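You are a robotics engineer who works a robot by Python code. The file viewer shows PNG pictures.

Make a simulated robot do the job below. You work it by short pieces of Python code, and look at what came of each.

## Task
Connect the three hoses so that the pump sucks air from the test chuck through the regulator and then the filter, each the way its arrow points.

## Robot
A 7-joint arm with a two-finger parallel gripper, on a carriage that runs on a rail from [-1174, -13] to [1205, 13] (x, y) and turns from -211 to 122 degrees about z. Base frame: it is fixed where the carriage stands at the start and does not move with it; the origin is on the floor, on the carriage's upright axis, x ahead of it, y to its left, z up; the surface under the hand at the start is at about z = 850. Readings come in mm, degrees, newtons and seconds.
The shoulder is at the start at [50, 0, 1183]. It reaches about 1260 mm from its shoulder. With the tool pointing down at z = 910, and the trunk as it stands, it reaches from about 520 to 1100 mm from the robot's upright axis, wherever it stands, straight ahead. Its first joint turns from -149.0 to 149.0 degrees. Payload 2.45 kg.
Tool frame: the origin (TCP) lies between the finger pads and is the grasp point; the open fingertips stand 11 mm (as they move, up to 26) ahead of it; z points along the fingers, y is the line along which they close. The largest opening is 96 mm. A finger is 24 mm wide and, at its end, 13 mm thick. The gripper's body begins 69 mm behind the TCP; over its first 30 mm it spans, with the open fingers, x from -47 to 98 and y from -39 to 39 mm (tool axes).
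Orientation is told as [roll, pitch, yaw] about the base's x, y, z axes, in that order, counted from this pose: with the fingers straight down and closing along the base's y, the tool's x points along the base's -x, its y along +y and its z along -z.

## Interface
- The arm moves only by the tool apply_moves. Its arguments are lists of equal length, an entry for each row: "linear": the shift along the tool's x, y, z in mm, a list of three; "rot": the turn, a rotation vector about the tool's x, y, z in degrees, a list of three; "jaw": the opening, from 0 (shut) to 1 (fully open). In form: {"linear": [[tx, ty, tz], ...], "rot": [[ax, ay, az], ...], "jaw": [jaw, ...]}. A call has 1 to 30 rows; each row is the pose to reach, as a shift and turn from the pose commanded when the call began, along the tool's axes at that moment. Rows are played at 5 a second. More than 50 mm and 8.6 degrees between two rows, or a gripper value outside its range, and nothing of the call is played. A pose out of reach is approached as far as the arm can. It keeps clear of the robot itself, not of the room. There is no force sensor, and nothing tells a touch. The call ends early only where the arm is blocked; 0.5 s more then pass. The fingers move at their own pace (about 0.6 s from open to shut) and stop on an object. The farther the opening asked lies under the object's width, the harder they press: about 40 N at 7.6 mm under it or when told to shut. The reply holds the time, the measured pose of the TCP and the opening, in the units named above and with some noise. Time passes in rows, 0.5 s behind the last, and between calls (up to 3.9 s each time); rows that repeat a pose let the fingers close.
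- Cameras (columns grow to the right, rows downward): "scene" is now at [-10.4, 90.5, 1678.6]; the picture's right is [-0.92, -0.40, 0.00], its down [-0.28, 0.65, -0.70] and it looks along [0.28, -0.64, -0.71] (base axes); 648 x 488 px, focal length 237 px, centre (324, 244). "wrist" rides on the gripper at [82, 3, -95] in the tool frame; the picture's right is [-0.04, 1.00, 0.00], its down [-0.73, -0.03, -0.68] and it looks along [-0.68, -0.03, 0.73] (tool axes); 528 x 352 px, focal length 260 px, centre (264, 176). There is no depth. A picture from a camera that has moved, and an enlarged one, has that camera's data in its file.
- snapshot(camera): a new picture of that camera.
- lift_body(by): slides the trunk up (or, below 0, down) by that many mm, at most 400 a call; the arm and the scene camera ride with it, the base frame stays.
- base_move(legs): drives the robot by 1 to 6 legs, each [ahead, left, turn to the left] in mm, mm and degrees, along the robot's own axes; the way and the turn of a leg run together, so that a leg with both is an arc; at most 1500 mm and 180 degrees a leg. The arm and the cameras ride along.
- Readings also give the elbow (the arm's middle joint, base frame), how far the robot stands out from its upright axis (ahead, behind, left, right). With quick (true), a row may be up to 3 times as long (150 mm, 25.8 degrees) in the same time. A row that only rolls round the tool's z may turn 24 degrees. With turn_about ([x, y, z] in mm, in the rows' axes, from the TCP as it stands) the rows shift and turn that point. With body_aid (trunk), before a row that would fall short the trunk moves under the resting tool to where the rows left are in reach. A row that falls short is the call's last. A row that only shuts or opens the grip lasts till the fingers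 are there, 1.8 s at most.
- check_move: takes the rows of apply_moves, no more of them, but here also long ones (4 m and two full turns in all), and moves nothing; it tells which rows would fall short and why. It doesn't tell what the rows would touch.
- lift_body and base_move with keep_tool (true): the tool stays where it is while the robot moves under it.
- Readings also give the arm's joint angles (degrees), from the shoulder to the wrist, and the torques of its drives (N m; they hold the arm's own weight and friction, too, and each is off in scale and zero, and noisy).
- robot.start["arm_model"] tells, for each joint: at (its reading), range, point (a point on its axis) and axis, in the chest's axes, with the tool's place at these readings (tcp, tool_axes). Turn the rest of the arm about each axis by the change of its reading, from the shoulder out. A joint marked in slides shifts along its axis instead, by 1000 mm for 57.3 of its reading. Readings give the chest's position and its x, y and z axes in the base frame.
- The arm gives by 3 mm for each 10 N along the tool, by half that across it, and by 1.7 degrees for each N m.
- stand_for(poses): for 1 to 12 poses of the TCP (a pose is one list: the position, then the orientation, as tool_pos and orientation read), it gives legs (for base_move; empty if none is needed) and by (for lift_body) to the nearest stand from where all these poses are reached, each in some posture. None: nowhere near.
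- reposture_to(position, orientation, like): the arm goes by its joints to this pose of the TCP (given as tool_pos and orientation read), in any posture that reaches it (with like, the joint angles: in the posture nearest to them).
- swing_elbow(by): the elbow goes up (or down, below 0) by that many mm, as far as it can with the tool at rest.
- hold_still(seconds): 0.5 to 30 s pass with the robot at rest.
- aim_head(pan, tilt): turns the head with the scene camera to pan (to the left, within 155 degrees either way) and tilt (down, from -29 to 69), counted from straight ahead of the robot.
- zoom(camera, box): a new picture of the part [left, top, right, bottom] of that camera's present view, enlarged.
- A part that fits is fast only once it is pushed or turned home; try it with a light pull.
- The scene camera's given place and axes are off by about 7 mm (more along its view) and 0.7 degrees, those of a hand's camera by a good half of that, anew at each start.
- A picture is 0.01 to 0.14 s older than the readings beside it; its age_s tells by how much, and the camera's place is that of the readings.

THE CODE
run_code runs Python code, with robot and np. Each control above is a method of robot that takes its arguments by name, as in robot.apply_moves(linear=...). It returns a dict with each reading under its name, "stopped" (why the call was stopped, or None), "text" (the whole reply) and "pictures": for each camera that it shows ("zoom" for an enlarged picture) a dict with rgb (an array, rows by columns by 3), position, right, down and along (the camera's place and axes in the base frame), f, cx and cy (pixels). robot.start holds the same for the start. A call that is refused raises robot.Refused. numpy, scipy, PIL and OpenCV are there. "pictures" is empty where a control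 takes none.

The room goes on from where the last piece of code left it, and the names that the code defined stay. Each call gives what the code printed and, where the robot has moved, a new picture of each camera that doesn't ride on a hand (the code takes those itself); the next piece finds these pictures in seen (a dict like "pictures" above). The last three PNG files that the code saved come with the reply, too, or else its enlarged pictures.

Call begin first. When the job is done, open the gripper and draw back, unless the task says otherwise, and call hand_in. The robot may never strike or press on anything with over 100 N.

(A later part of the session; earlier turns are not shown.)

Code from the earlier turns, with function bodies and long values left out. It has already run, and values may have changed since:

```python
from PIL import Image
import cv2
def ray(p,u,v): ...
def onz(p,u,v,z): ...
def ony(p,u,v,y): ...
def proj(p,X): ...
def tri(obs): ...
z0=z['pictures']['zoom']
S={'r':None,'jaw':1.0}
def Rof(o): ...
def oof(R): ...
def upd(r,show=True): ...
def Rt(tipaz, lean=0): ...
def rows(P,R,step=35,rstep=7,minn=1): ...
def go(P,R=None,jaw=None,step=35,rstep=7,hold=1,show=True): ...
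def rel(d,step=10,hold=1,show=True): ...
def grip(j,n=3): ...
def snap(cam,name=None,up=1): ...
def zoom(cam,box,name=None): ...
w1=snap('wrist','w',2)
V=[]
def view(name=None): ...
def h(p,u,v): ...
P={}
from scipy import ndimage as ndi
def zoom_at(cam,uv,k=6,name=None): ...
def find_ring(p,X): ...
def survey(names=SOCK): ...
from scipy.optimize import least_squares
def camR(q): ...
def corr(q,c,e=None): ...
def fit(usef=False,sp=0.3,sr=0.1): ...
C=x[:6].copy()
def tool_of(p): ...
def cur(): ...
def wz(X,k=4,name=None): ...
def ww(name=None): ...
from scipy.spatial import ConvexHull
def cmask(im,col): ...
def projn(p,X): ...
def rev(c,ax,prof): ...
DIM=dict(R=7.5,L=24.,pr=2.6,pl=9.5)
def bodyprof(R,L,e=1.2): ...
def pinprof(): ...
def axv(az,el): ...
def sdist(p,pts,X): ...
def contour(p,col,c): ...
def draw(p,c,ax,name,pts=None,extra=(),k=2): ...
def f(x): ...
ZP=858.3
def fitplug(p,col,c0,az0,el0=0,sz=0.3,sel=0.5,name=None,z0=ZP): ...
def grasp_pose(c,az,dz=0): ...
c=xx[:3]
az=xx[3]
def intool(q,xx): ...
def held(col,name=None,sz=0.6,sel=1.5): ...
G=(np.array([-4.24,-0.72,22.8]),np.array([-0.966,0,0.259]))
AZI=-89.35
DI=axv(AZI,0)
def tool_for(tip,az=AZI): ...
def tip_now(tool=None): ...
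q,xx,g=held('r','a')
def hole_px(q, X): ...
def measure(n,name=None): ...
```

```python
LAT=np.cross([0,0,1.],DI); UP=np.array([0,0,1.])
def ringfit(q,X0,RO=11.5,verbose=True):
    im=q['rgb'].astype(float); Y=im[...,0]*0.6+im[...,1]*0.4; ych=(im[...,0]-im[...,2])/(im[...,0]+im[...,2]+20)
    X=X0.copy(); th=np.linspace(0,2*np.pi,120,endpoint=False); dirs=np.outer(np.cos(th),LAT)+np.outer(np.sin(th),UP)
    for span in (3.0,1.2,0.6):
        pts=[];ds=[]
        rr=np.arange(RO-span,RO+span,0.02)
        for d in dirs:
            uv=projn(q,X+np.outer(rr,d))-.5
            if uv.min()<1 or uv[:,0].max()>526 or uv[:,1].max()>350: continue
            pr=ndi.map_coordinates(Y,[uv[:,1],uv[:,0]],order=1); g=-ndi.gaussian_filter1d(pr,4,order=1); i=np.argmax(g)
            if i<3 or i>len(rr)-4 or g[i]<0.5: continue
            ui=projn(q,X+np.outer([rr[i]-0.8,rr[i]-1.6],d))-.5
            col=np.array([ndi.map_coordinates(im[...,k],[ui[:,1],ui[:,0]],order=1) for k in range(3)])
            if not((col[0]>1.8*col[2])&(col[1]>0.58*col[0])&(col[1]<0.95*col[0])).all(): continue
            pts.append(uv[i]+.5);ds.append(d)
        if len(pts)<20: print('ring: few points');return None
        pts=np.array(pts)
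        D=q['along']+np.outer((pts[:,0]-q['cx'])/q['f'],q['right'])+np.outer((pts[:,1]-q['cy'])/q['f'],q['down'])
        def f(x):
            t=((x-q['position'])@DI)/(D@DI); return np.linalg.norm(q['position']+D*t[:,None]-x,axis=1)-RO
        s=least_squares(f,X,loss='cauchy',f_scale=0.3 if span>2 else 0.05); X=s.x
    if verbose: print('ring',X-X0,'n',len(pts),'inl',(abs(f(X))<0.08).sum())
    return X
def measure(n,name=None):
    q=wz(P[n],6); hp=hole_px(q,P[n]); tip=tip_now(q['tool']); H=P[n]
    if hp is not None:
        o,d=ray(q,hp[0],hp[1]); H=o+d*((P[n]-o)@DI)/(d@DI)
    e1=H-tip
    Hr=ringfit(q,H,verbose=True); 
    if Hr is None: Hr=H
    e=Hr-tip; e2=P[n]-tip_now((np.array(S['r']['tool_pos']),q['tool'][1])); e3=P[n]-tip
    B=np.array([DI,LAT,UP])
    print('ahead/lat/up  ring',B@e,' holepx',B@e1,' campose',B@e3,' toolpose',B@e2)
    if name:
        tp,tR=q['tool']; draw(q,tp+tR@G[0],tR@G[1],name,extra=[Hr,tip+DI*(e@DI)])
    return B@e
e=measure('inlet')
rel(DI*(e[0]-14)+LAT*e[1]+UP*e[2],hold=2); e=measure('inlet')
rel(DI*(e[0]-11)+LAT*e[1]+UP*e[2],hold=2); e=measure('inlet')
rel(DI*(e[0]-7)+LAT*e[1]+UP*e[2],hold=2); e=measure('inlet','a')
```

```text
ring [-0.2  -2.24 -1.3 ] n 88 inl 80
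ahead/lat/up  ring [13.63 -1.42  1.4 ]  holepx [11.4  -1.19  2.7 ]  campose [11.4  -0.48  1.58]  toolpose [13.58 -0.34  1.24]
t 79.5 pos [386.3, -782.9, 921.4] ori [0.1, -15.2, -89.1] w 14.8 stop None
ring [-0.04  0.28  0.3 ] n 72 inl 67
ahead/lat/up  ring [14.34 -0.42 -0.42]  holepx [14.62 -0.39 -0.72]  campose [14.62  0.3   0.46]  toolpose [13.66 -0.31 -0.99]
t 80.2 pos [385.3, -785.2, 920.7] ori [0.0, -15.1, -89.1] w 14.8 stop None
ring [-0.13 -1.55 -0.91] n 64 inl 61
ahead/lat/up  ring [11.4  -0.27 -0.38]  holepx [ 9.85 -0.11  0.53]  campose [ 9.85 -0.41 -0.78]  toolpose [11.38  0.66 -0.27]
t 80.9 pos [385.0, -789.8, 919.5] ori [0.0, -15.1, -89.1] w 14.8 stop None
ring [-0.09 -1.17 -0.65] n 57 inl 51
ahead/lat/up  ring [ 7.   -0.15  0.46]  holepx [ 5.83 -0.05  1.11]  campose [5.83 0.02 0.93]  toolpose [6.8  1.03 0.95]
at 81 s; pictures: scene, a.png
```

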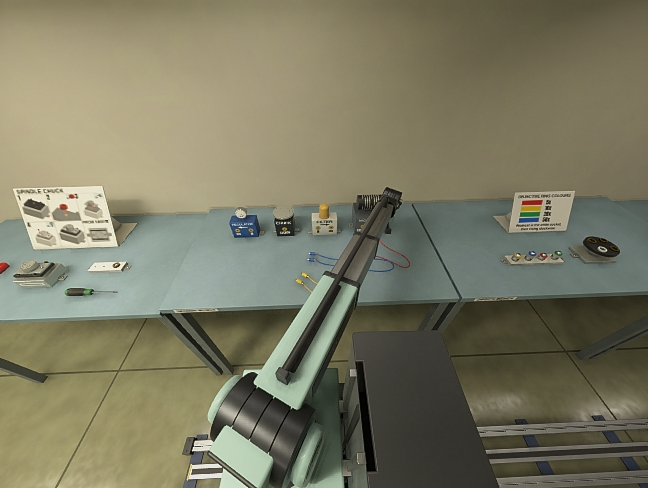

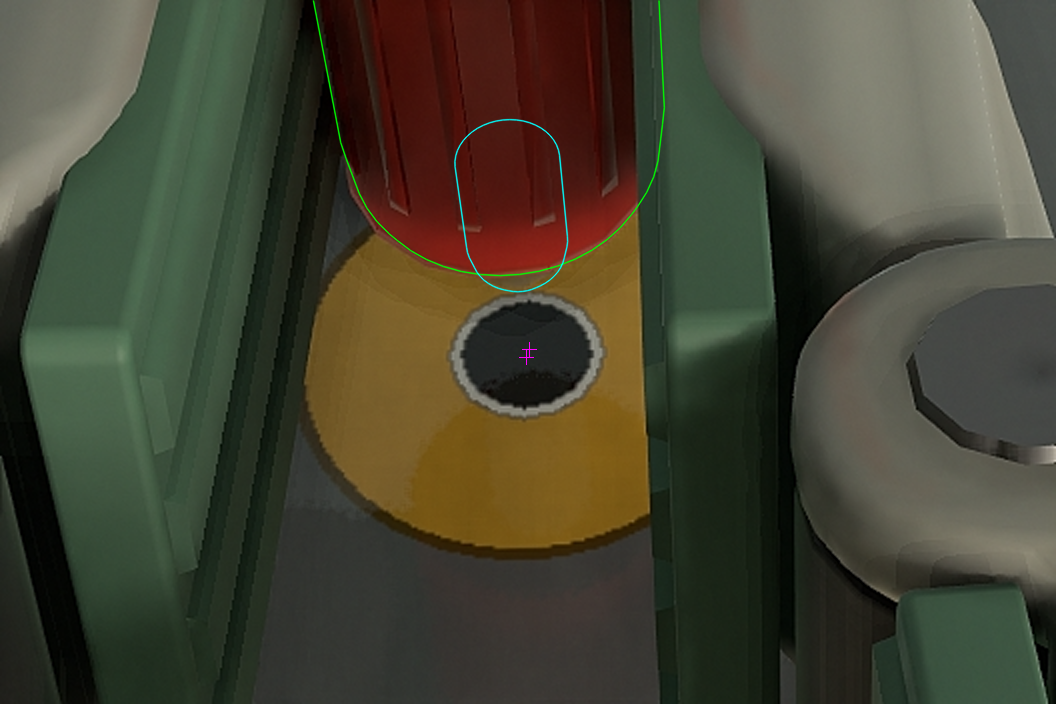

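```python
def tq(): print('   tq',S['r']['joint torques'],S['r']['orientation'])
rel(DI*(e[0]-2)+LAT*e[1]+UP*e[2]*0.7,step=2,hold=2); e=measure('inlet');tq()
rel(DI*(e[0]+2)+LAT*e[1]*.7+UP*e[2]*0.7,step=2,hold=2); e=measure('inlet','a');tq()
rel(DI*3,step=1.5,hold=2); e=measure('inlet','b');tq()
```

```text
t 82.0 pos [385.3, -796.6, 918.9] ori [0.0, -15.2, -89.1] w 14.8 stop None
ring [-0.84 -3.64 -2.48] n 48 inl 29
ahead/lat/up  ring [ 3.42 -0.39 -0.9 ]  holepx [-0.2   0.49  1.58]  campose [-0.2   0.49  1.58]  toolpose [-0.01  0.8   1.54]
   tq [-0.14, 38.85, -1.86, -2.39, 0.32, 0.13, -0.05] [0.0, -15.2, -89.1]
t 83.1 pos [385.1, -799.7, 920.9] ori [0.1, -15.0, -89.0] w 14.8 stop None
ring [ -0.45 -17.75 -10.71] n 46 inl 21
ahead/lat/up  ring [ 14.37  -1.55 -10.13]  holepx [-3.38 -0.9   0.58]  campose [-3.38 -0.9   0.58]  toolpose [-3.03  0.96 -0.35]
   tq [-2.08, 40.78, 1.9, 2.97, 0.82, 0.88, -0.07] [0.1, -15.0, -89.0]
t 84.0 pos [386.6, -800.6, 920.9] ori [0.1, -14.9, -89.0] w 14.8 stop None
ring [-1.12 -2.46 -1.26] n 32 inl 30
ahead/lat/up  ring [-1.97 -0.42 -0.68]  holepx [-4.42  0.73  0.58]  campose [-4.42  0.73  0.58]  toolpose [-3.92 -0.45 -0.3 ]
   tq [-3.24, 40.45, 3.48, 4.82, 1.29, 1.37, 0.0] [0.1, -14.9, -89.0]
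at 84 s; pictures: scene, a.png, b.png
```

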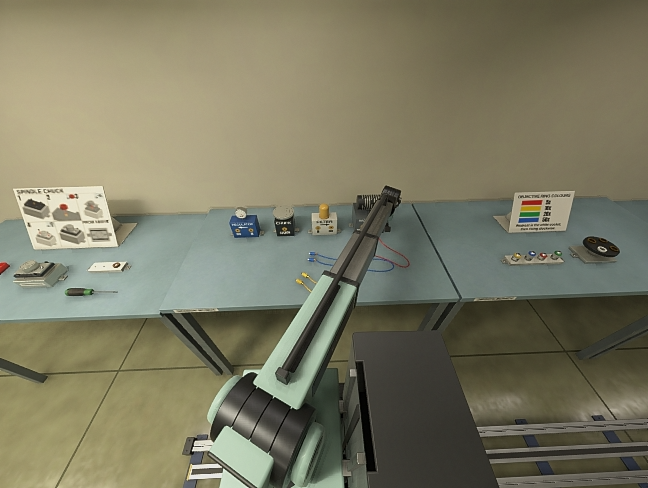

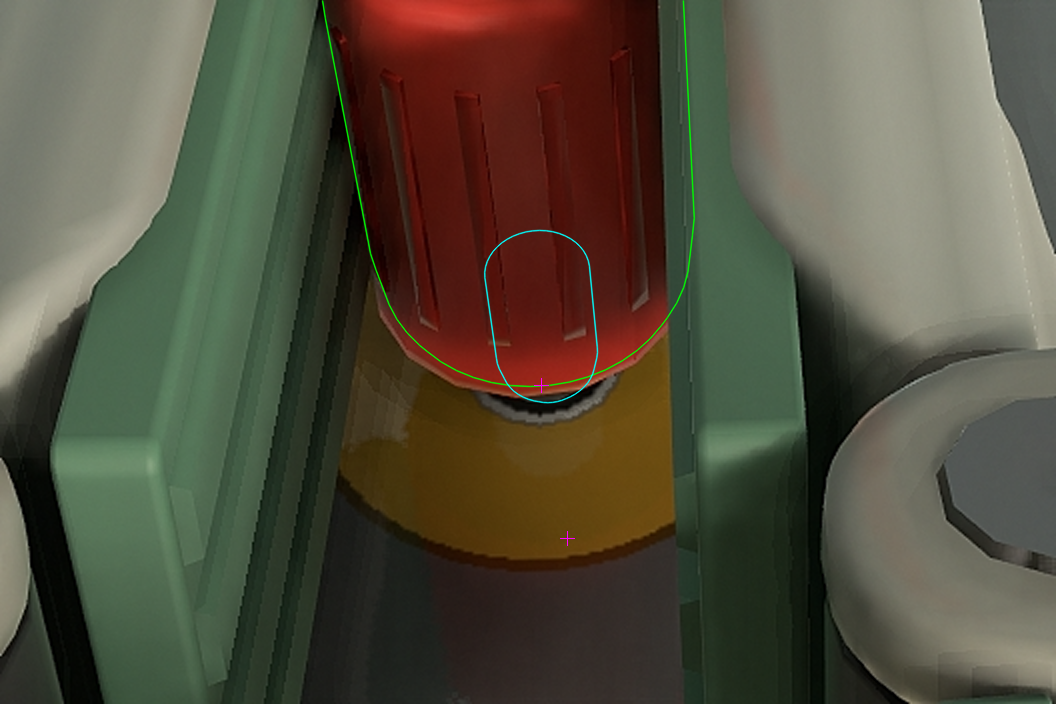

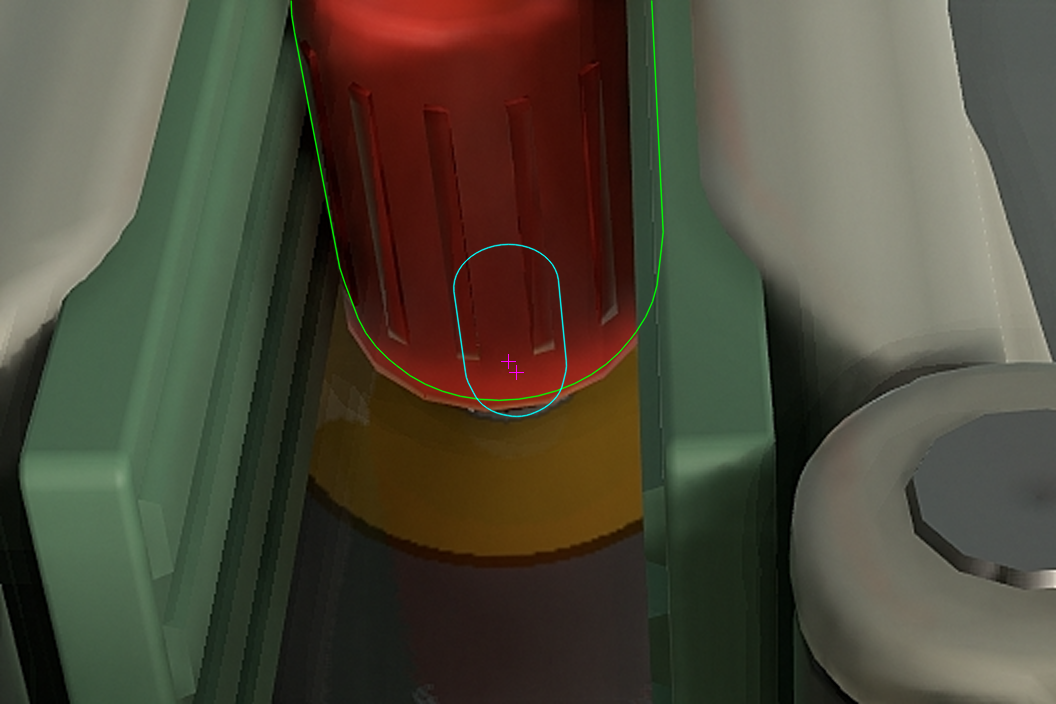

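```python
B=np.array([DI,LAT,UP])
def nb(n,m):
    q=wz(P[m],6); hp=hole_px(q,P[m]); H=P[m]
    if hp is not None:
        o,d=ray(q,hp[0],hp[1]); H=o+d*((P[m]-o)@DI)/(d@DI)
    Hr=ringfit(q,H,verbose=False)
    tip=tip_now(q['tool'])
    if Hr is None: Hr=H
    off=LAT*((P[n]-P[m])@LAT)
    e=B@(Hr+off-tip); print('   nb ahead/lat/up',e,'campose',B@(P[n]-tip)); return e
nb('inlet','exh')
for i in range(2):
    rel(DI*2,step=1,hold=2); nb('inlet','exh'); tq()
q=wz(P['inlet'],5); tp,tR=q['tool']; draw(q,tp+tR@G[0],tR@G[1],'a')
```

```text
nb ahead/lat/up [-3.83 -0.32  0.69] campose [-4.42  0.73  0.58]
t 84.9 pos [386.8, -801.6, 920.6] ori [0.1, -14.4, -89.1] w 14.8 stop None
   nb ahead/lat/up [-4.82 -0.36  0.69] campose [-4.25 -0.34 -0.38]
   tq [-4.55, 44.17, 5.77, 8.22, 1.82, 1.91, -0.05] [0.1, -14.4, -89.1]
t 85.8 pos [386.0, -803.8, 921.2] ori [0.2, -14.6, -89.0] w 14.8 stop None
   nb ahead/lat/up [-6.81 -0.37  0.51] campose [-6.66 -0.41 -0.12]
   tq [-2.47, 41.13, 4.7, 6.59, 1.33, 1.63, -0.11] [0.2, -14.6, -89.0]
at 86 s; pictures: scene, a.png
```

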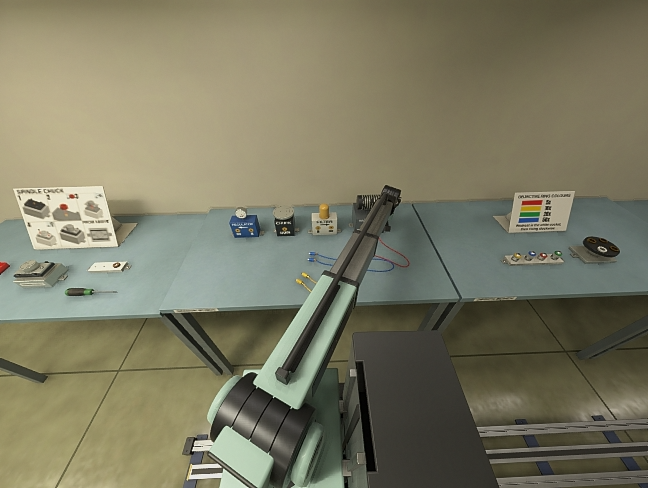

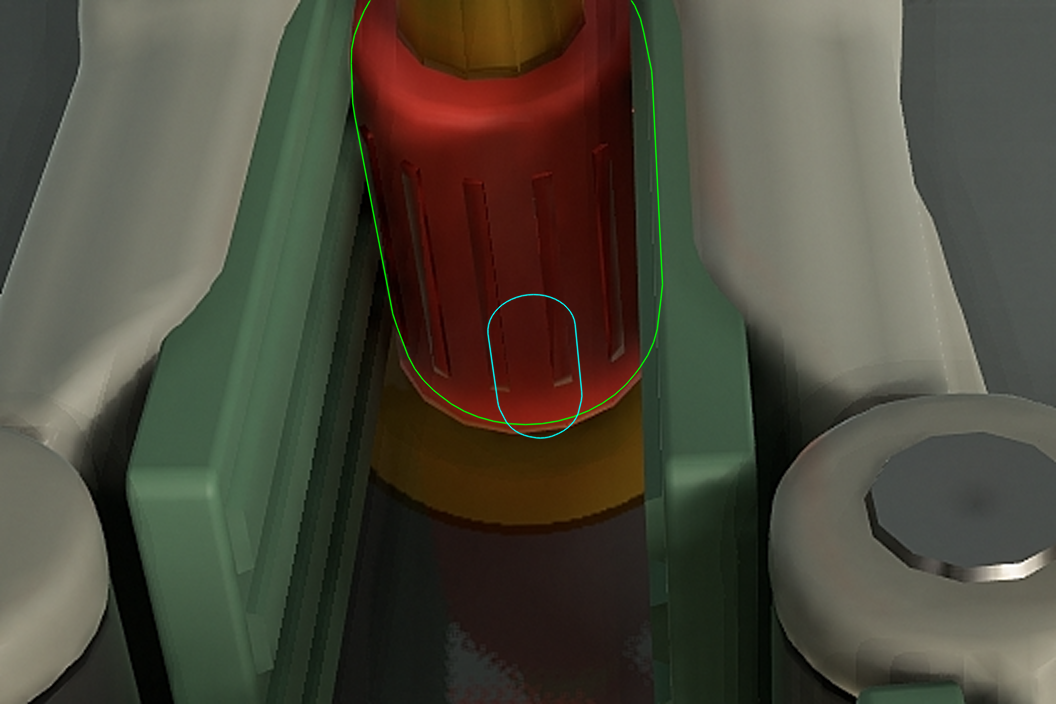

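```python
for i in range(3):
    rel(DI*1.8,step=1,hold=2); e=nb('inlet','exh'); tq()
    if S['r']['joint torques'][5]>3.6: break
q=wz(P['inlet'],5); tp,tR=q['tool']; draw(q,tp+tR@G[0],tR@G[1],'a')
```

```text
t 86.7 pos [386.4, -805.9, 920.5] ori [0.2, -14.7, -89.0] w 14.8 stop None
   nb ahead/lat/up [-8.69 -0.4   0.66] campose [-7.58 -0.07  0.7 ]
   tq [-2.74, 41.34, 4.37, 6.76, 1.15, 1.69, 0.0] [0.2, -14.7, -89.0]
t 87.6 pos [386.5, -806.3, 920.7] ori [0.2, -14.2, -89.0] w 14.8 stop None
   nb ahead/lat/up [-8.93 -0.4   0.62] campose [-9.71 -1.2  -0.62]
   tq [-5.12, 44.55, 6.21, 9.07, 1.87, 2.08, -0.03] [0.2, -14.2, -89.0]
t 88.5 pos [386.4, -806.4, 920.7] ori [0.1, -14.2, -89.0] w 14.8 stop None
   nb ahead/lat/up [-8.95 -0.4   0.63] campose [-9.77 -1.25 -0.61]
   tq [-4.23, 45.34, 7.19, 10.56, 1.83, 2.36, -0.08] [0.1, -14.2, -89.0]
at 89 s; pictures: scene, a.png
```

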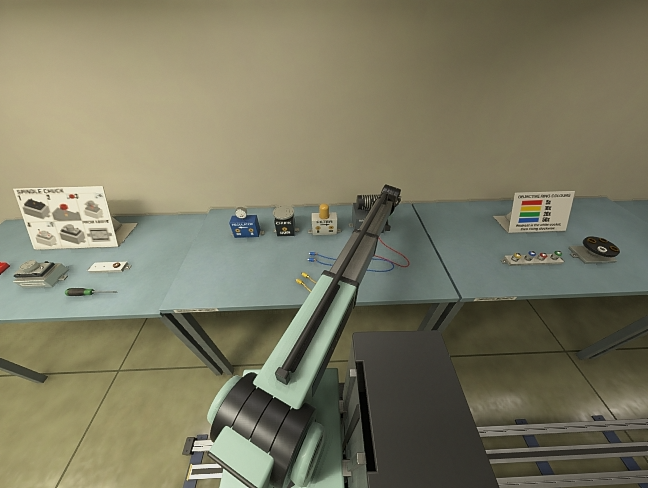

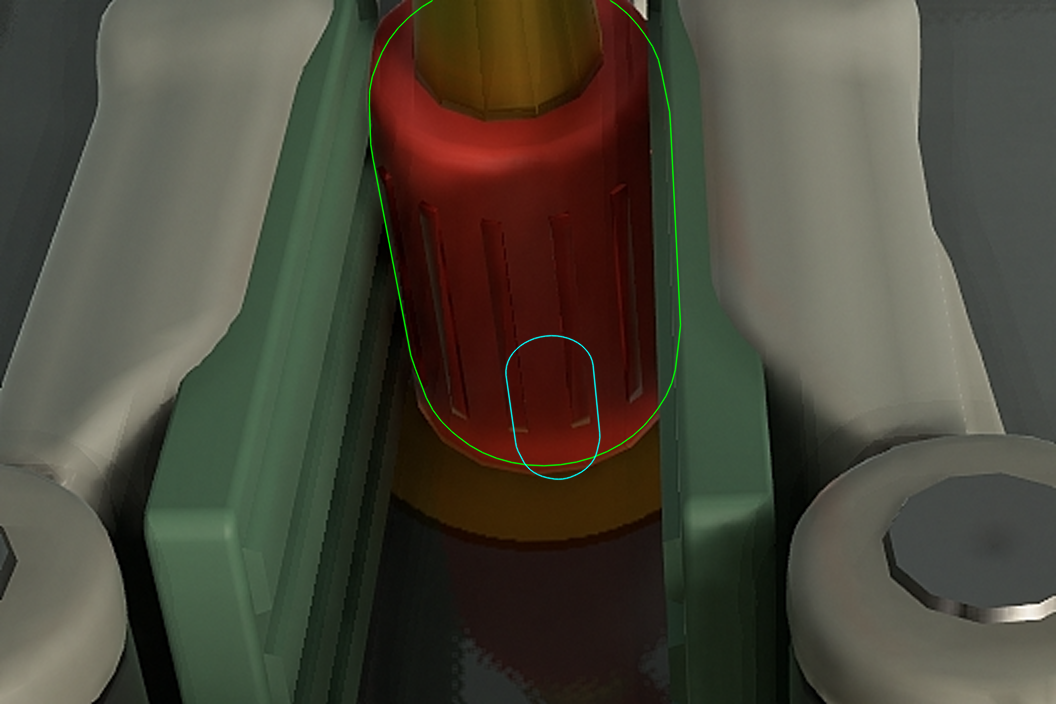

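```python
rel(DI*2,step=1,hold=2); e=nb('inlet','exh'); tq()
for i in range(6):
    rel(-DI*1.5,step=1,hold=2); e=nb('inlet','exh'); tq()
    if S['r']['joint torques'][5]<-0.45 or e[0]>-8.3: break
```

```text
t 89.4 pos [386.4, -806.2, 920.2] ori [0.3, -13.8, -89.2] w 14.8 stop None
   nb ahead/lat/up [-9.15 -0.44  0.66] campose [-9.3  -0.3   0.17]
   tq [-5.99, 48.12, 11.08, 15.83, 2.4, 3.38, -0.02] [0.3, -13.8, -89.2]
t 90.3 pos [386.5, -806.1, 920.1] ori [0.2, -14.1, -89.3] w 14.8 stop None
   nb ahead/lat/up [-8.96 -0.33  0.53] campose [-9.12 -0.08  0.08]
   tq [-7.1, 42.57, 9.26, 13.02, 2.48, 2.82, -0.08] [0.2, -14.1, -89.3]
t 91.2 pos [386.5, -806.0, 920.1] ori [0.0, -14.3, -89.1] w 14.8 stop None
   nb ahead/lat/up [-9.02 -0.35  0.44] campose [-8.69  0.49  0.34]
   tq [-4.44, 41.76, 4.74, 7.37, 2.05, 1.9, -0.13] [0.0, -14.3, -89.1]
t 92.1 pos [386.5, -806.0, 920.0] ori [0.1, -14.4, -89.2] w 14.8 stop None
   nb ahead/lat/up [-9.2  -0.42  0.44] campose [-9.1   0.27 -0.1 ]
   tq [-3.94, 40.76, 3.09, 5.52, 1.59, 1.5, -0.14] [0.1, -14.4, -89.2]
t 93.0 pos [386.4, -805.9, 920.0] ori [0.1, -14.7, -89.1] w 14.8 stop None
   nb ahead/lat/up [-9.07 -0.39  0.32] campose [-9.1  -0.15  0.01]
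   tq [-1.81, 40.0, 2.72, 4.23, 0.85, 1.28, -0.07] [0.1, -14.7, -89.1]
t 93.9 pos [386.5, -805.9, 919.9] ori [0.1, -14.7, -89.1] w 14.8 stop None
   nb ahead/lat/up [-9.08 -0.39  0.3 ] campose [-9.1  -0.13 -0.03]
   tq [-2.13, 41.5, 0.61, 1.53, 0.93, 0.94, -0.1] [0.1, -14.7, -89.1]
t 94.8 pos [386.4, -805.8, 919.9] ori [0.1, -15.0, -89.0] w 14.8 stop None
   nb ahead/lat/up [-9.06 -0.41  0.35] campose [-9.07 -0.45 -0.07]
   tq [1.12, 40.35, -1.14, -0.72, 0.16, 0.59, -0.09] [0.1, -15.0, -89.0]
at 95 s; pictures: scene, 294_zoom.png, 298_zoom.png, 302_zoom.png
```

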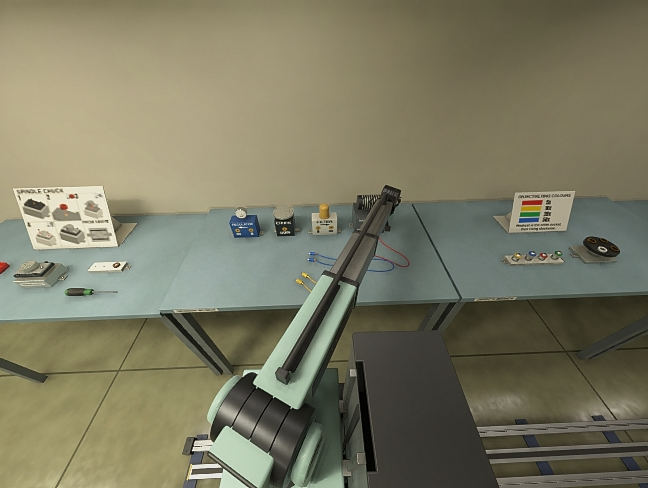

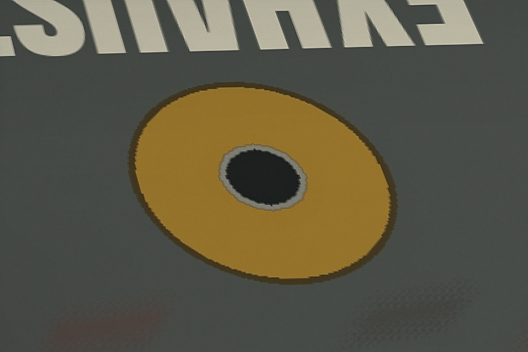

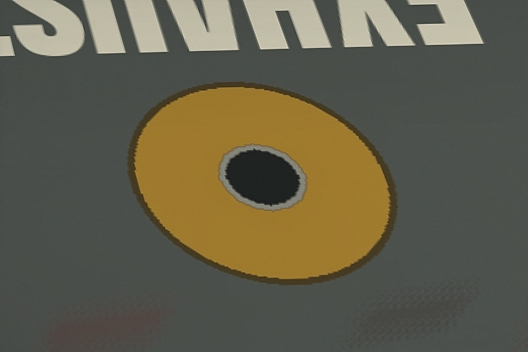

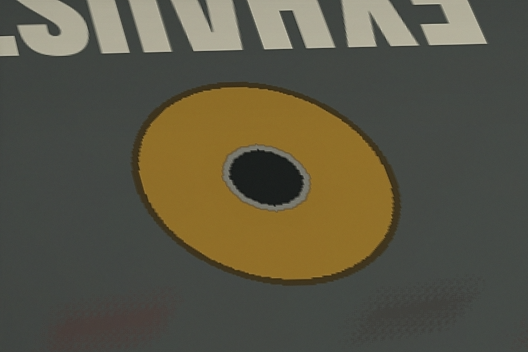

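```python
for i in range(4):
    rel(-DI*1.5,step=1,hold=2); e=nb('inlet','exh'); tq()
    if S['r']['joint torques'][5]<-0.5 or e[0]>-8.3: break
rel(DI*3,step=1,hold=2); e=nb('inlet','exh'); tq()
if e[0]<-8.6:
    grip(30/96,4); tq()
    tp,tR=cur(); rel(-tR[:,2]*45,step=8,hold=1)
    go(*tool_for(P['inlet']-DI*40+LAT*70+UP*60,AZI-35),hold=2)
    q=wz(P['inlet']-DI*12,5); draw(q,P['inlet']-DI*12,DI,'a'); ww('b')
```

```text
t 95.7 pos [384.2, -806.1, 919.4] ori [0.2, -15.4, -89.0] w 14.8 stop None
   nb ahead/lat/up [-8.75 -0.32  0.16] campose [-9.72  0.31  0.51]
   tq [3.7, 36.58, -3.83, -4.08, -0.92, -0.18, 0.0] [0.2, -15.4, -89.0]
t 96.6 pos [384.2, -806.1, 919.4] ori [0.2, -15.4, -89.0] w 14.8 stop None
   nb ahead/lat/up [-8.76 -0.34  0.17] campose [-9.67  0.37  0.48]
   tq [3.56, 39.16, -3.47, -4.34, -0.99, -0.25, -0.1] [0.2, -15.4, -89.0]
t 97.5 pos [384.2, -806.0, 919.3] ori [0.2, -15.6, -89.1] w 14.8 stop None
   nb ahead/lat/up [-8.96 -0.42  0.35] campose [-9.13  0.26 -0.2 ]
   tq [4.71, 37.11, -6.68, -8.33, -1.4, -0.86, 0.02] [0.2, -15.6, -89.1]
t 98.6 pos [384.2, -806.1, 919.4] ori [0.2, -15.2, -89.0] w 14.8 stop None
   nb ahead/lat/up [-9.09 -0.45  0.37] campose [-9.18  0.13  1.19]
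   tq [2.67, 39.76, -2.04, -1.99, -0.75, 0.1, -0.02] [0.2, -15.2, -89.0]
t 100.0 pos [385.2, -804.5, 919.6] ori [0.1, -14.7, -89.0] w 29.6 stop None
   tq [-0.62, 39.52, -2.18, -2.49, 0.24, 0.09, -0.09] [0.1, -14.7, -89.0]
t 101.7 pos [385.0, -792.7, 962.3] ori [0.1, -14.7, -89.0] w 29.6 stop None
t 103.4 pos [476.6, -759.8, 981.3] ori [0.2, -15.1, -124.5] w 29.6 stop None
at 103 s; pictures: scene, a.png, b.png
```

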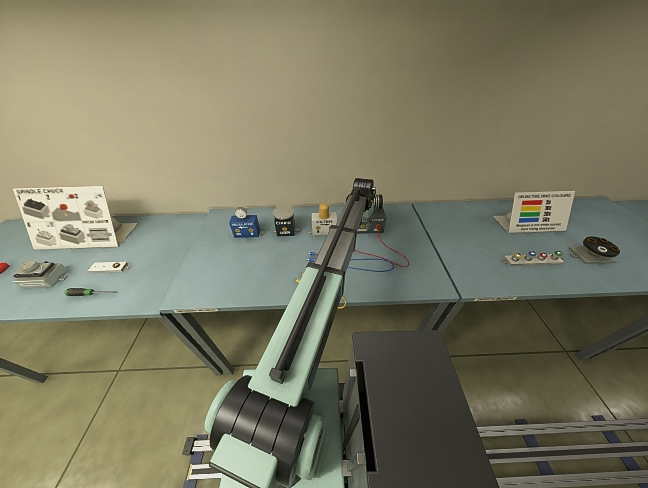

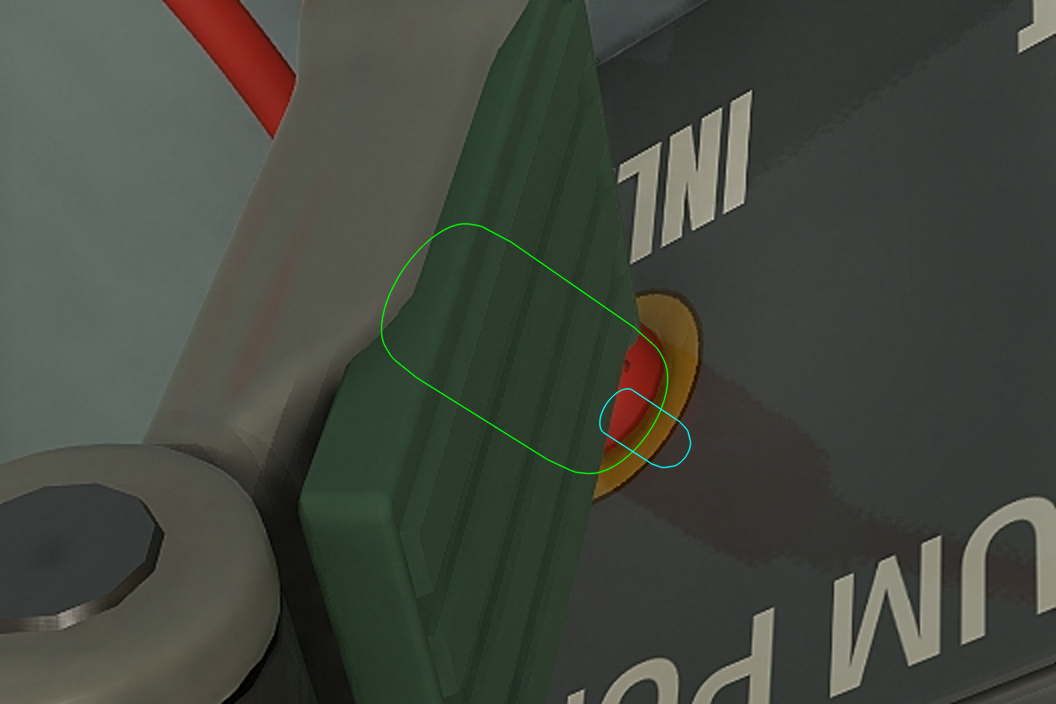

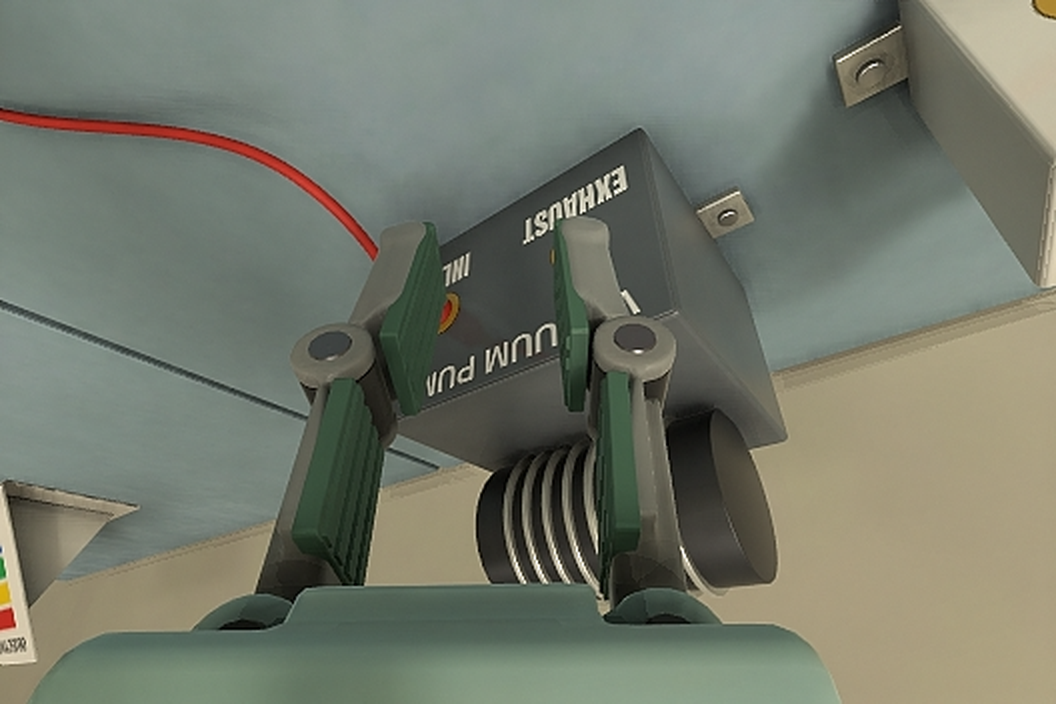

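```python
go([440,-765,960],Rt(-165,5),jaw=0.8,hold=2)
q=wz(P['inlet']-DI*12,6,'a')
go([600,-690,990],Rt(-90,0),jaw=0.8,hold=2)
A1=ww('b')
go([800,-690,1050],Rt(-90,0),hold=2)
sz=zoom('scene',[290,180,440,310],'c')
```

```text
t 105.2 pos [438.1, -764.9, 959.2] ori [0.3, -5.3, -165.0] w 76.3 stop None
t 107.9 pos [597.1, -689.6, 991.6] ori [0.0, -0.1, -90.2] w 76.3 stop None
t 109.5 pos [798.1, -688.7, 1052.0] ori [-0.1, -0.1, -90.2] w 76.3 stop None
at 110 s; pictures: scene, a.png, b.png, c.png
```

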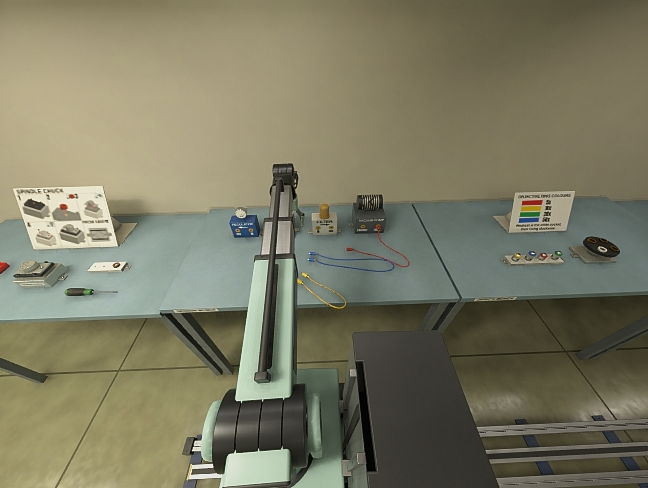

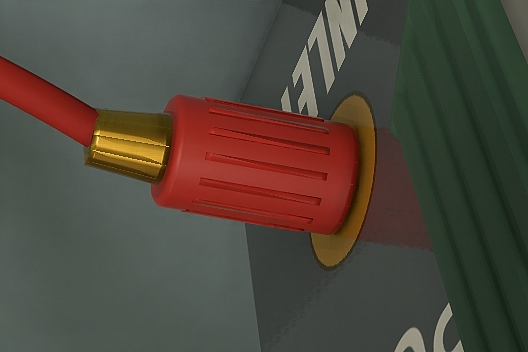

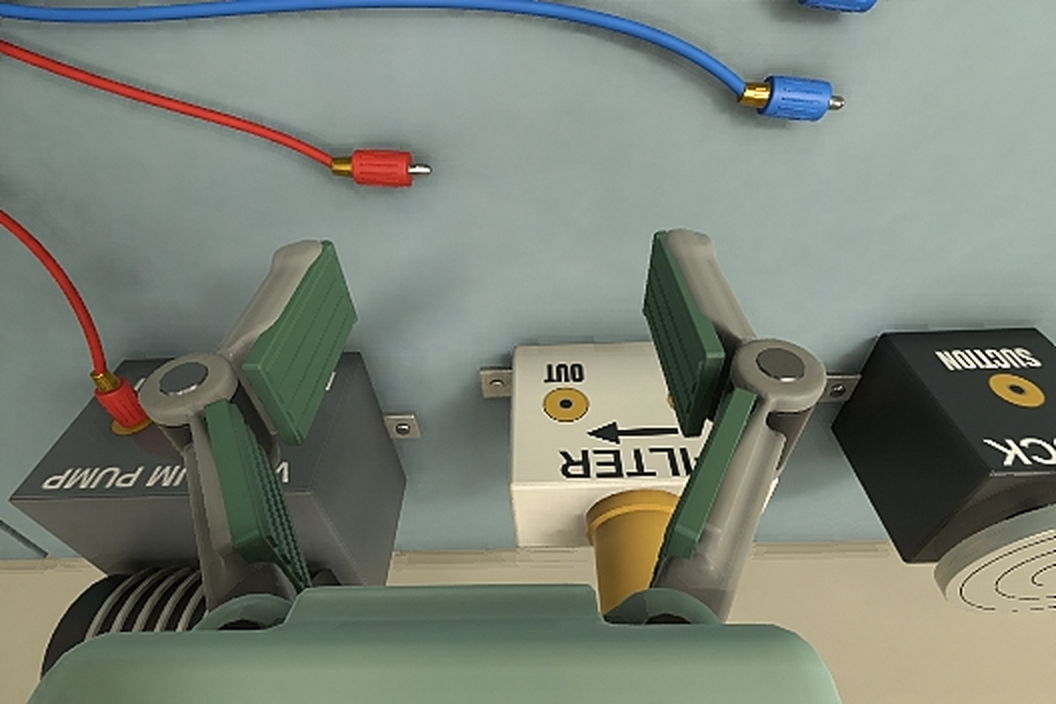

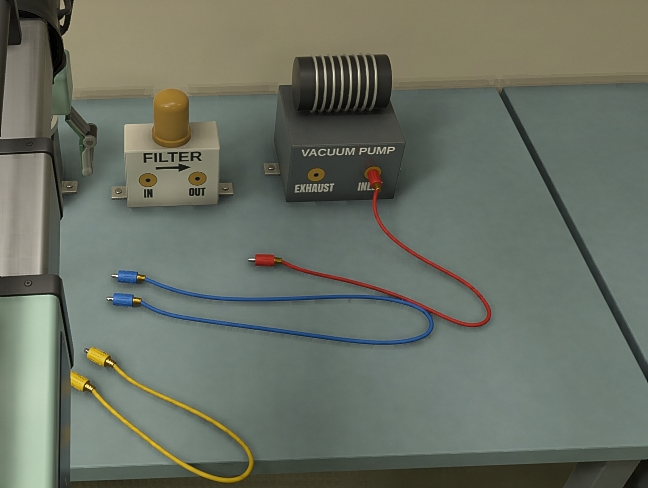

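```python
def est(p,uvc,uvt,k=2):
    c=onz(p,uvc[0]/k,uvc[1]/k,ZP); t=onz(p,uvt[0]/k,uvt[1]/k,ZP); return c,np.degrees(np.arctan2(*(t-c)[1::-1]))
def fitplug(p,col,c0,az0,el0=0,name=None,z0=ZP,free=False):
    pts=contour(p,col,c0)
    def full(x): return x if free else np.array([x[0],x[1],z0,x[2],el0])
    def f(x):
        y=full(x); return sdist(p,pts,rev(y[:3],axv(y[3],y[4]),bodyprof(DIM['R'],DIM['L'])))
    x0=np.r_[c0,az0,el0] if free else np.r_[c0[:2],az0]
    s=least_squares(f,x0,loss='cauchy',f_scale=8); s=least_squares(f,s.x,loss='cauchy',f_scale=2)
    r=f(s.x); y=full(s.x); print('plug',y,'inl',round(np.mean(abs(r)<2),2),'med',round(np.median(abs(r)),2))
    if name: draw(p,y[:3],axv(*y[3:5]),name,pts)
    return y
def hover(col,c,az,name='a'):
    go(*grasp_pose(c,az,70),jaw=28/96)
    q=wz(c,4); xx=fitplug(q,col,c,az); c,az=xx[:3],xx[3]
    go(*grasp_pose(c,az,25),hold=2,step=15)
    q=wz(c,4); xx=fitplug(q,col,c,az,name=name); return xx[:3],xx[3]
c,az=est(A1,(383,168),(430,170)); print(c,az)
c,az=hover('r',c,az); ww('b')
```

```text
[ 540.93 -711.79  858.3 ] -4.5634909724877195
t 112.7 pos [533.4, -710.3, 949.0] ori [0.0, -15.3, -4.2] w 28.1 stop None
plug [ 541.04 -711.98  858.3    -4.59    0.  ] inl 0.77 med 0.94
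t 113.9 pos [530.5, -710.3, 903.2] ori [-0.1, -14.9, -4.8] w 28.1 stop None
plug [ 539.77 -712.6   858.3    -4.58    0.  ] inl 0.72 med 1.14
at 114 s; pictures: scene, a.png, b.png
```

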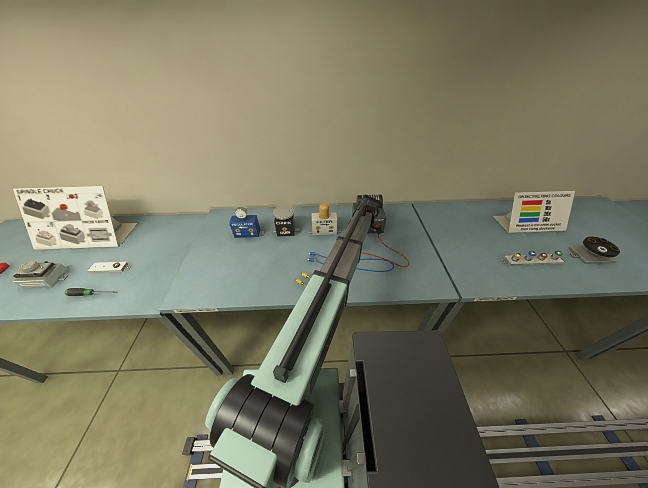

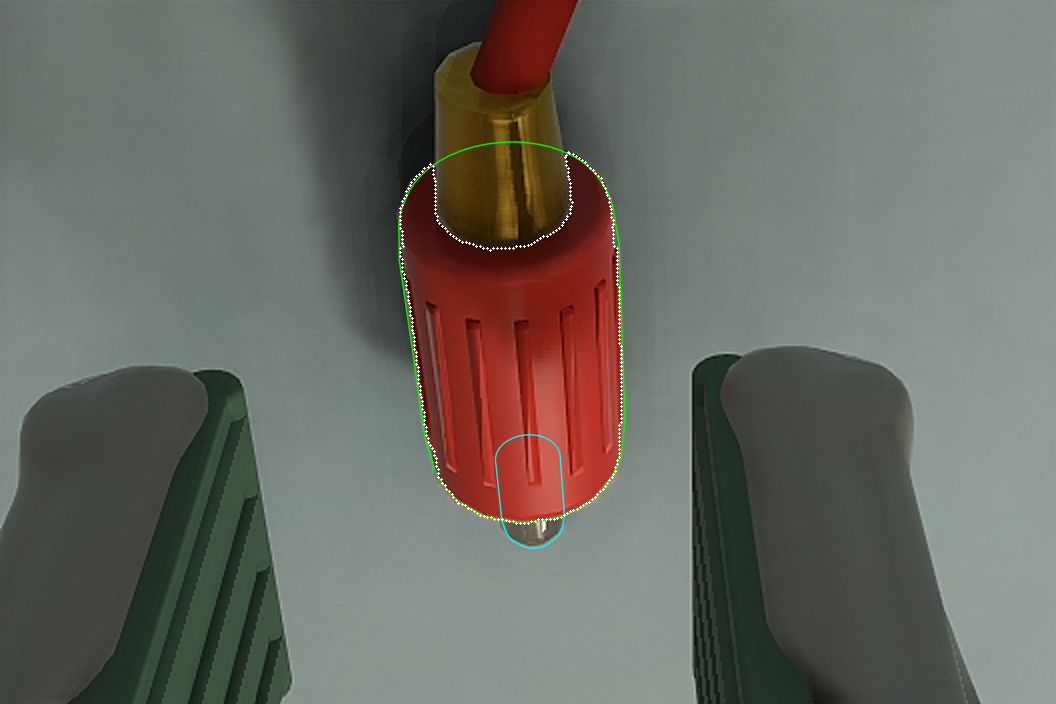

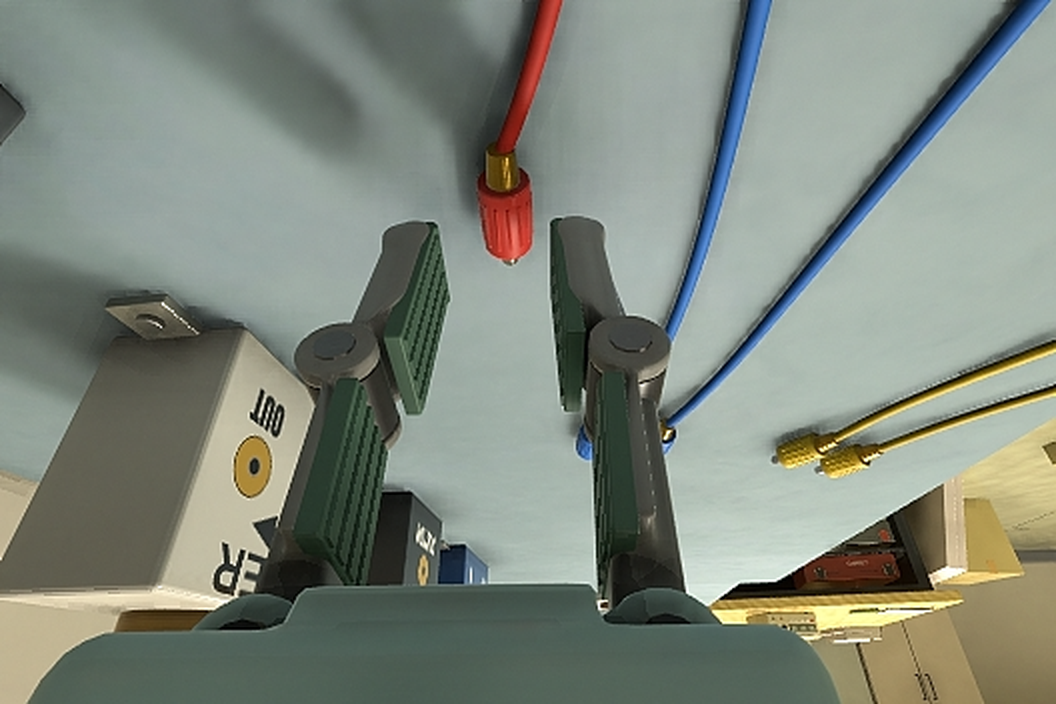

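```python
def descend(col,c,az):
    zs=[]
    def samp(q,left):
        zs.append(q['tool'][0][2]-left); zs.append(S['r']['tool_pos'][2]-left)
    q=wz(c,4); xx=fitplug(q,col,c,az); T,R=grasp_pose(xx[:3],az)
    d=T-q['tool'][0]; rel(d+[0,0,10],step=8,hold=2)
    q=wz(c,4); xx=fitplug(q,col,xx[:3],az); samp(q,10); T,R=grasp_pose(xx[:3],az); d=T-q['tool'][0]
    rel([d[0]*.7,d[1]*.7,-6],step=3,hold=2)
    q=wz(c,4); xx=fitplug(q,col,xx[:3],az); samp(q,4); T,R=grasp_pose(xx[:3],az); d=T-q['tool'][0]
    dz=T[2]-np.mean(zs); print('zs',np.array(zs),'dz',dz)
    rel([d[0]*.7,d[1]*.7,-4+dz],step=2,hold=2); zs=[z_+dz for z_ in zs]
    q=wz(c,4); samp(q,0); zt=np.mean(zs+zs[-2:]); print('zs',np.array(zs)); tq()
    xx=fitplug(q,col,xx[:3],az,z0=ZP+q['tool'][0][2]-zt); print('open, in tool',intool(q,xx))
    return xx,zt
def close_on(col,xx,zt,name='a'):
    global G
    grip(0.2,2); grip(0.0,4)
    c=np.r_[xx[:2],ZP]; q=wz(c,4); x2=fitplug(q,col,c,xx[3],z0=ZP+q['tool'][0][2]-zt,name=name)
    g=intool(q,x2); print('closed, in tool',g)
    a=g[1].copy(); a[1]=0; a/=np.linalg.norm(a)
    G=(np.array([g[0][0],-0.8,g[0][2]]),a); print('G',G)
def showheld(name,k=4):
    tp,tR=cur(); q=wz(tp+tR@G[0],k); tp,tR=q['tool']; draw(q,tp+tR@G[0],tR@G[1],name); return q
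xx,zt=descend('r',c,az); close_on('r',xx,zt)
rel([0,0,30],step=6,hold=2); showheld('b');
```

```text
plug [ 539.76 -712.6   858.3    -4.62    0.  ] inl 0.72 med 1.14
t 114.8 pos [530.9, -708.1, 889.6] ori [0.0, -14.9, -4.8] w 28.1 stop None
plug [ 541.68 -711.96  858.3    -4.51    0.  ] inl 0.64 med 0.97
t 115.9 pos [531.7, -709.5, 883.2] ori [0.0, -14.9, -4.8] w 28.1 stop None
plug [ 541.17 -712.5   858.3    -4.42    0.  ] inl 0.62 med 1.01
zs [879.29 879.6  879.8  879.2 ] dz -0.6733621704520374
t 117.0 pos [532.4, -711.0, 880.1] ori [-0.1, -14.9, -4.8] w 28.1 stop None
zs [878.62 878.93 879.13 878.53 879.85 880.1 ]
   tq [-0.43, 34.5, -4.0, -4.22, 0.45, -0.25, -0.05] [-0.1, -14.9, -4.8]
plug [ 541.71 -710.45  858.76   -4.46    0.  ] inl 0.63 med 1.05
open, in tool (array([-2.94,  0.1 , 22.57]), array([-0.97,  0.  ,  0.25]))
t 117.8 pos [532.4, -710.9, 880.1] ori [-0.1, -14.9, -4.8] w 18.9 stop None
t 119.2 pos [532.4, -710.9, 880.1] ori [-0.1, -14.9, -4.8] w 14.8 stop None
plug [ 541.67 -711.1   858.66   -5.45    0.  ] inl 0.41 med 3.12
closed, in tool (array([-2.97, -0.67, 22.58]), array([-0.97, -0.01,  0.25]))
G (array([-2.97, -0.8 , 22.58]), array([-0.97,  0.  ,  0.25]))
t 120.7 pos [531.9, -710.7, 910.1] ori [0.0, -14.9, -4.8] w 14.8 stop None
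at 121 s; pictures: scene, a.png, b.png
```

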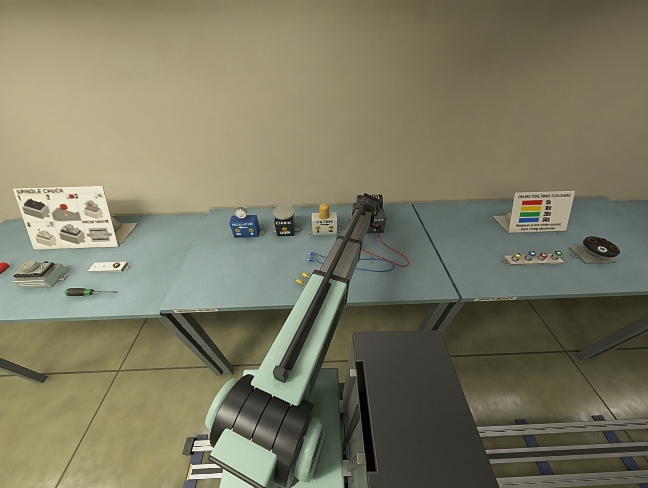

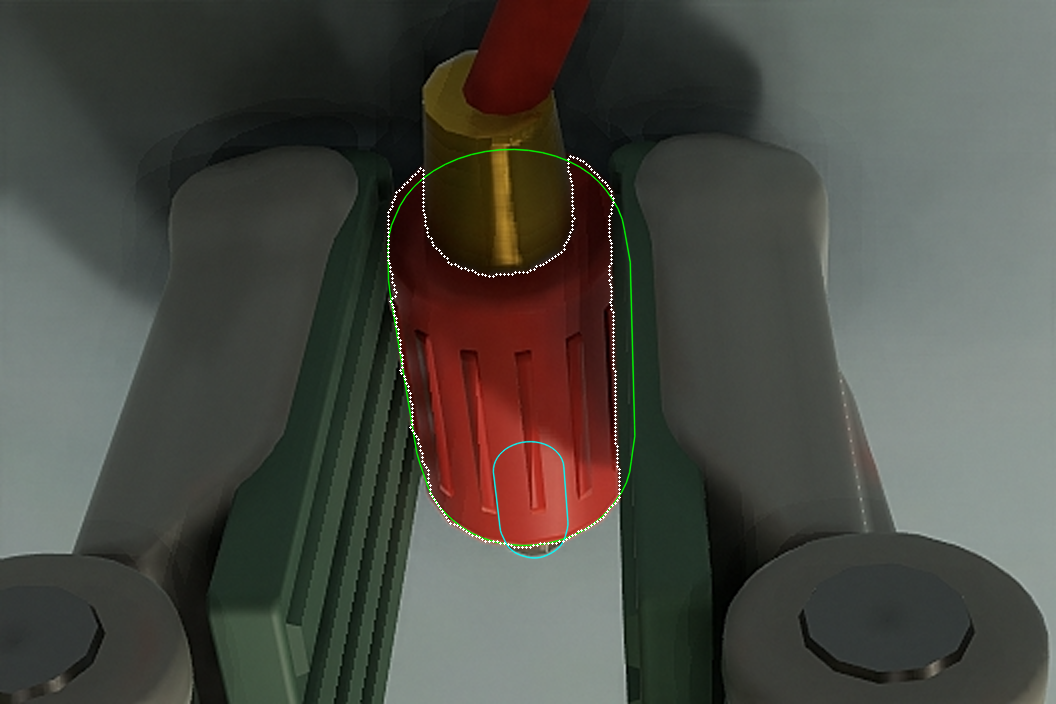

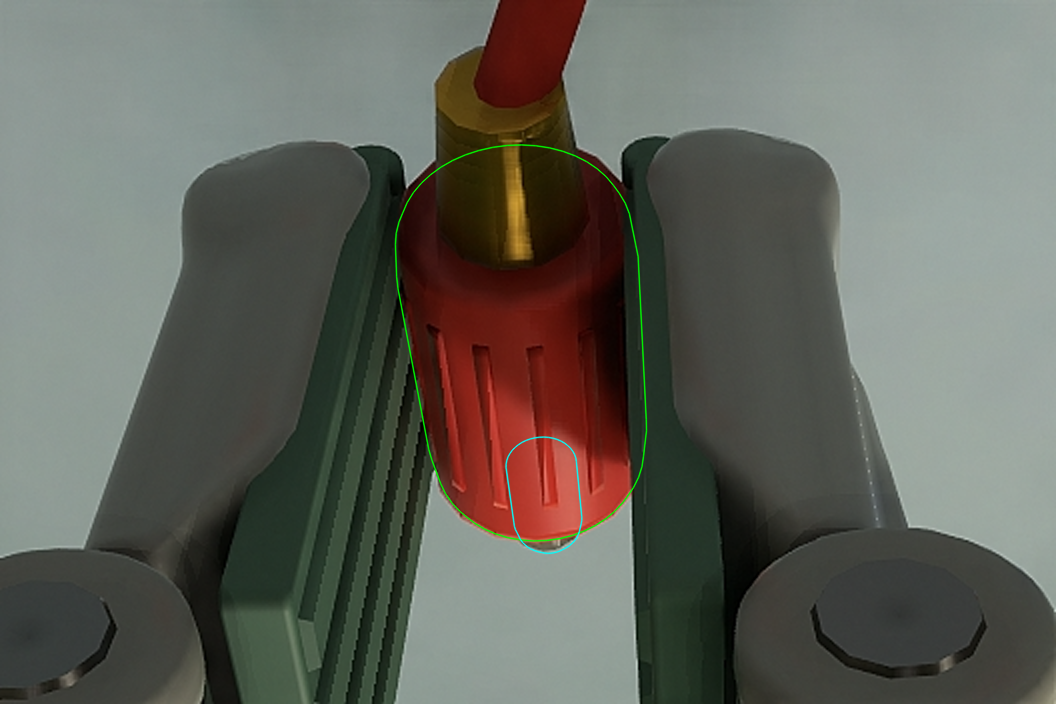

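```python
b=corr(V[1],C); ww1=corr(w1,C)
# cap apex & silhouette
cen=0.5*(P['fIN']+P['fOUT'])
def ov(p,name,depth,top,rad):
    im=cv2.resize(p['rgb'],None,fx=2,fy=2,interpolation=cv2.INTER_CUBIC)
    pts=rev(cen+DI*depth,np.array([0,0,1.]),[(50,rad)]+[(top-900-rad*.8+rad*.8*np.sin(t),rad*np.cos(t)+1e-3) for t in np.linspace(0,np.pi/2,6)])
    q=projn(p,pts); hl=q[ConvexHull(q).vertices]; cv2.polylines(im,[(hl*2).astype(np.int32)],True,(0,255,0),1); Image.fromarray(im).save(name+'.png')
print(tri([(b,342/2,556/2),(ww1,394/2,525/2),(z0,335,120)]))
print('box top front',ony(b,360/2,436/2,-824),' back',onz(b,460/2,467/2,ony(b,360/2,436/2,-824)[2]))
ov(b,'a',30,1010,20); ov(A1,'b',30,1010,20)
```

```text
(array([ 660.43, -832.58, 1011.9 ]), [array([-1. , -3.1]), array([-0.5, -4.4]), array([-0.7, -7.6])])
box top front [ 663.63 -824.    949.41]  back [ 714.99 -879.41  949.41]
at 121 s; pictures: a.png, b.png
```

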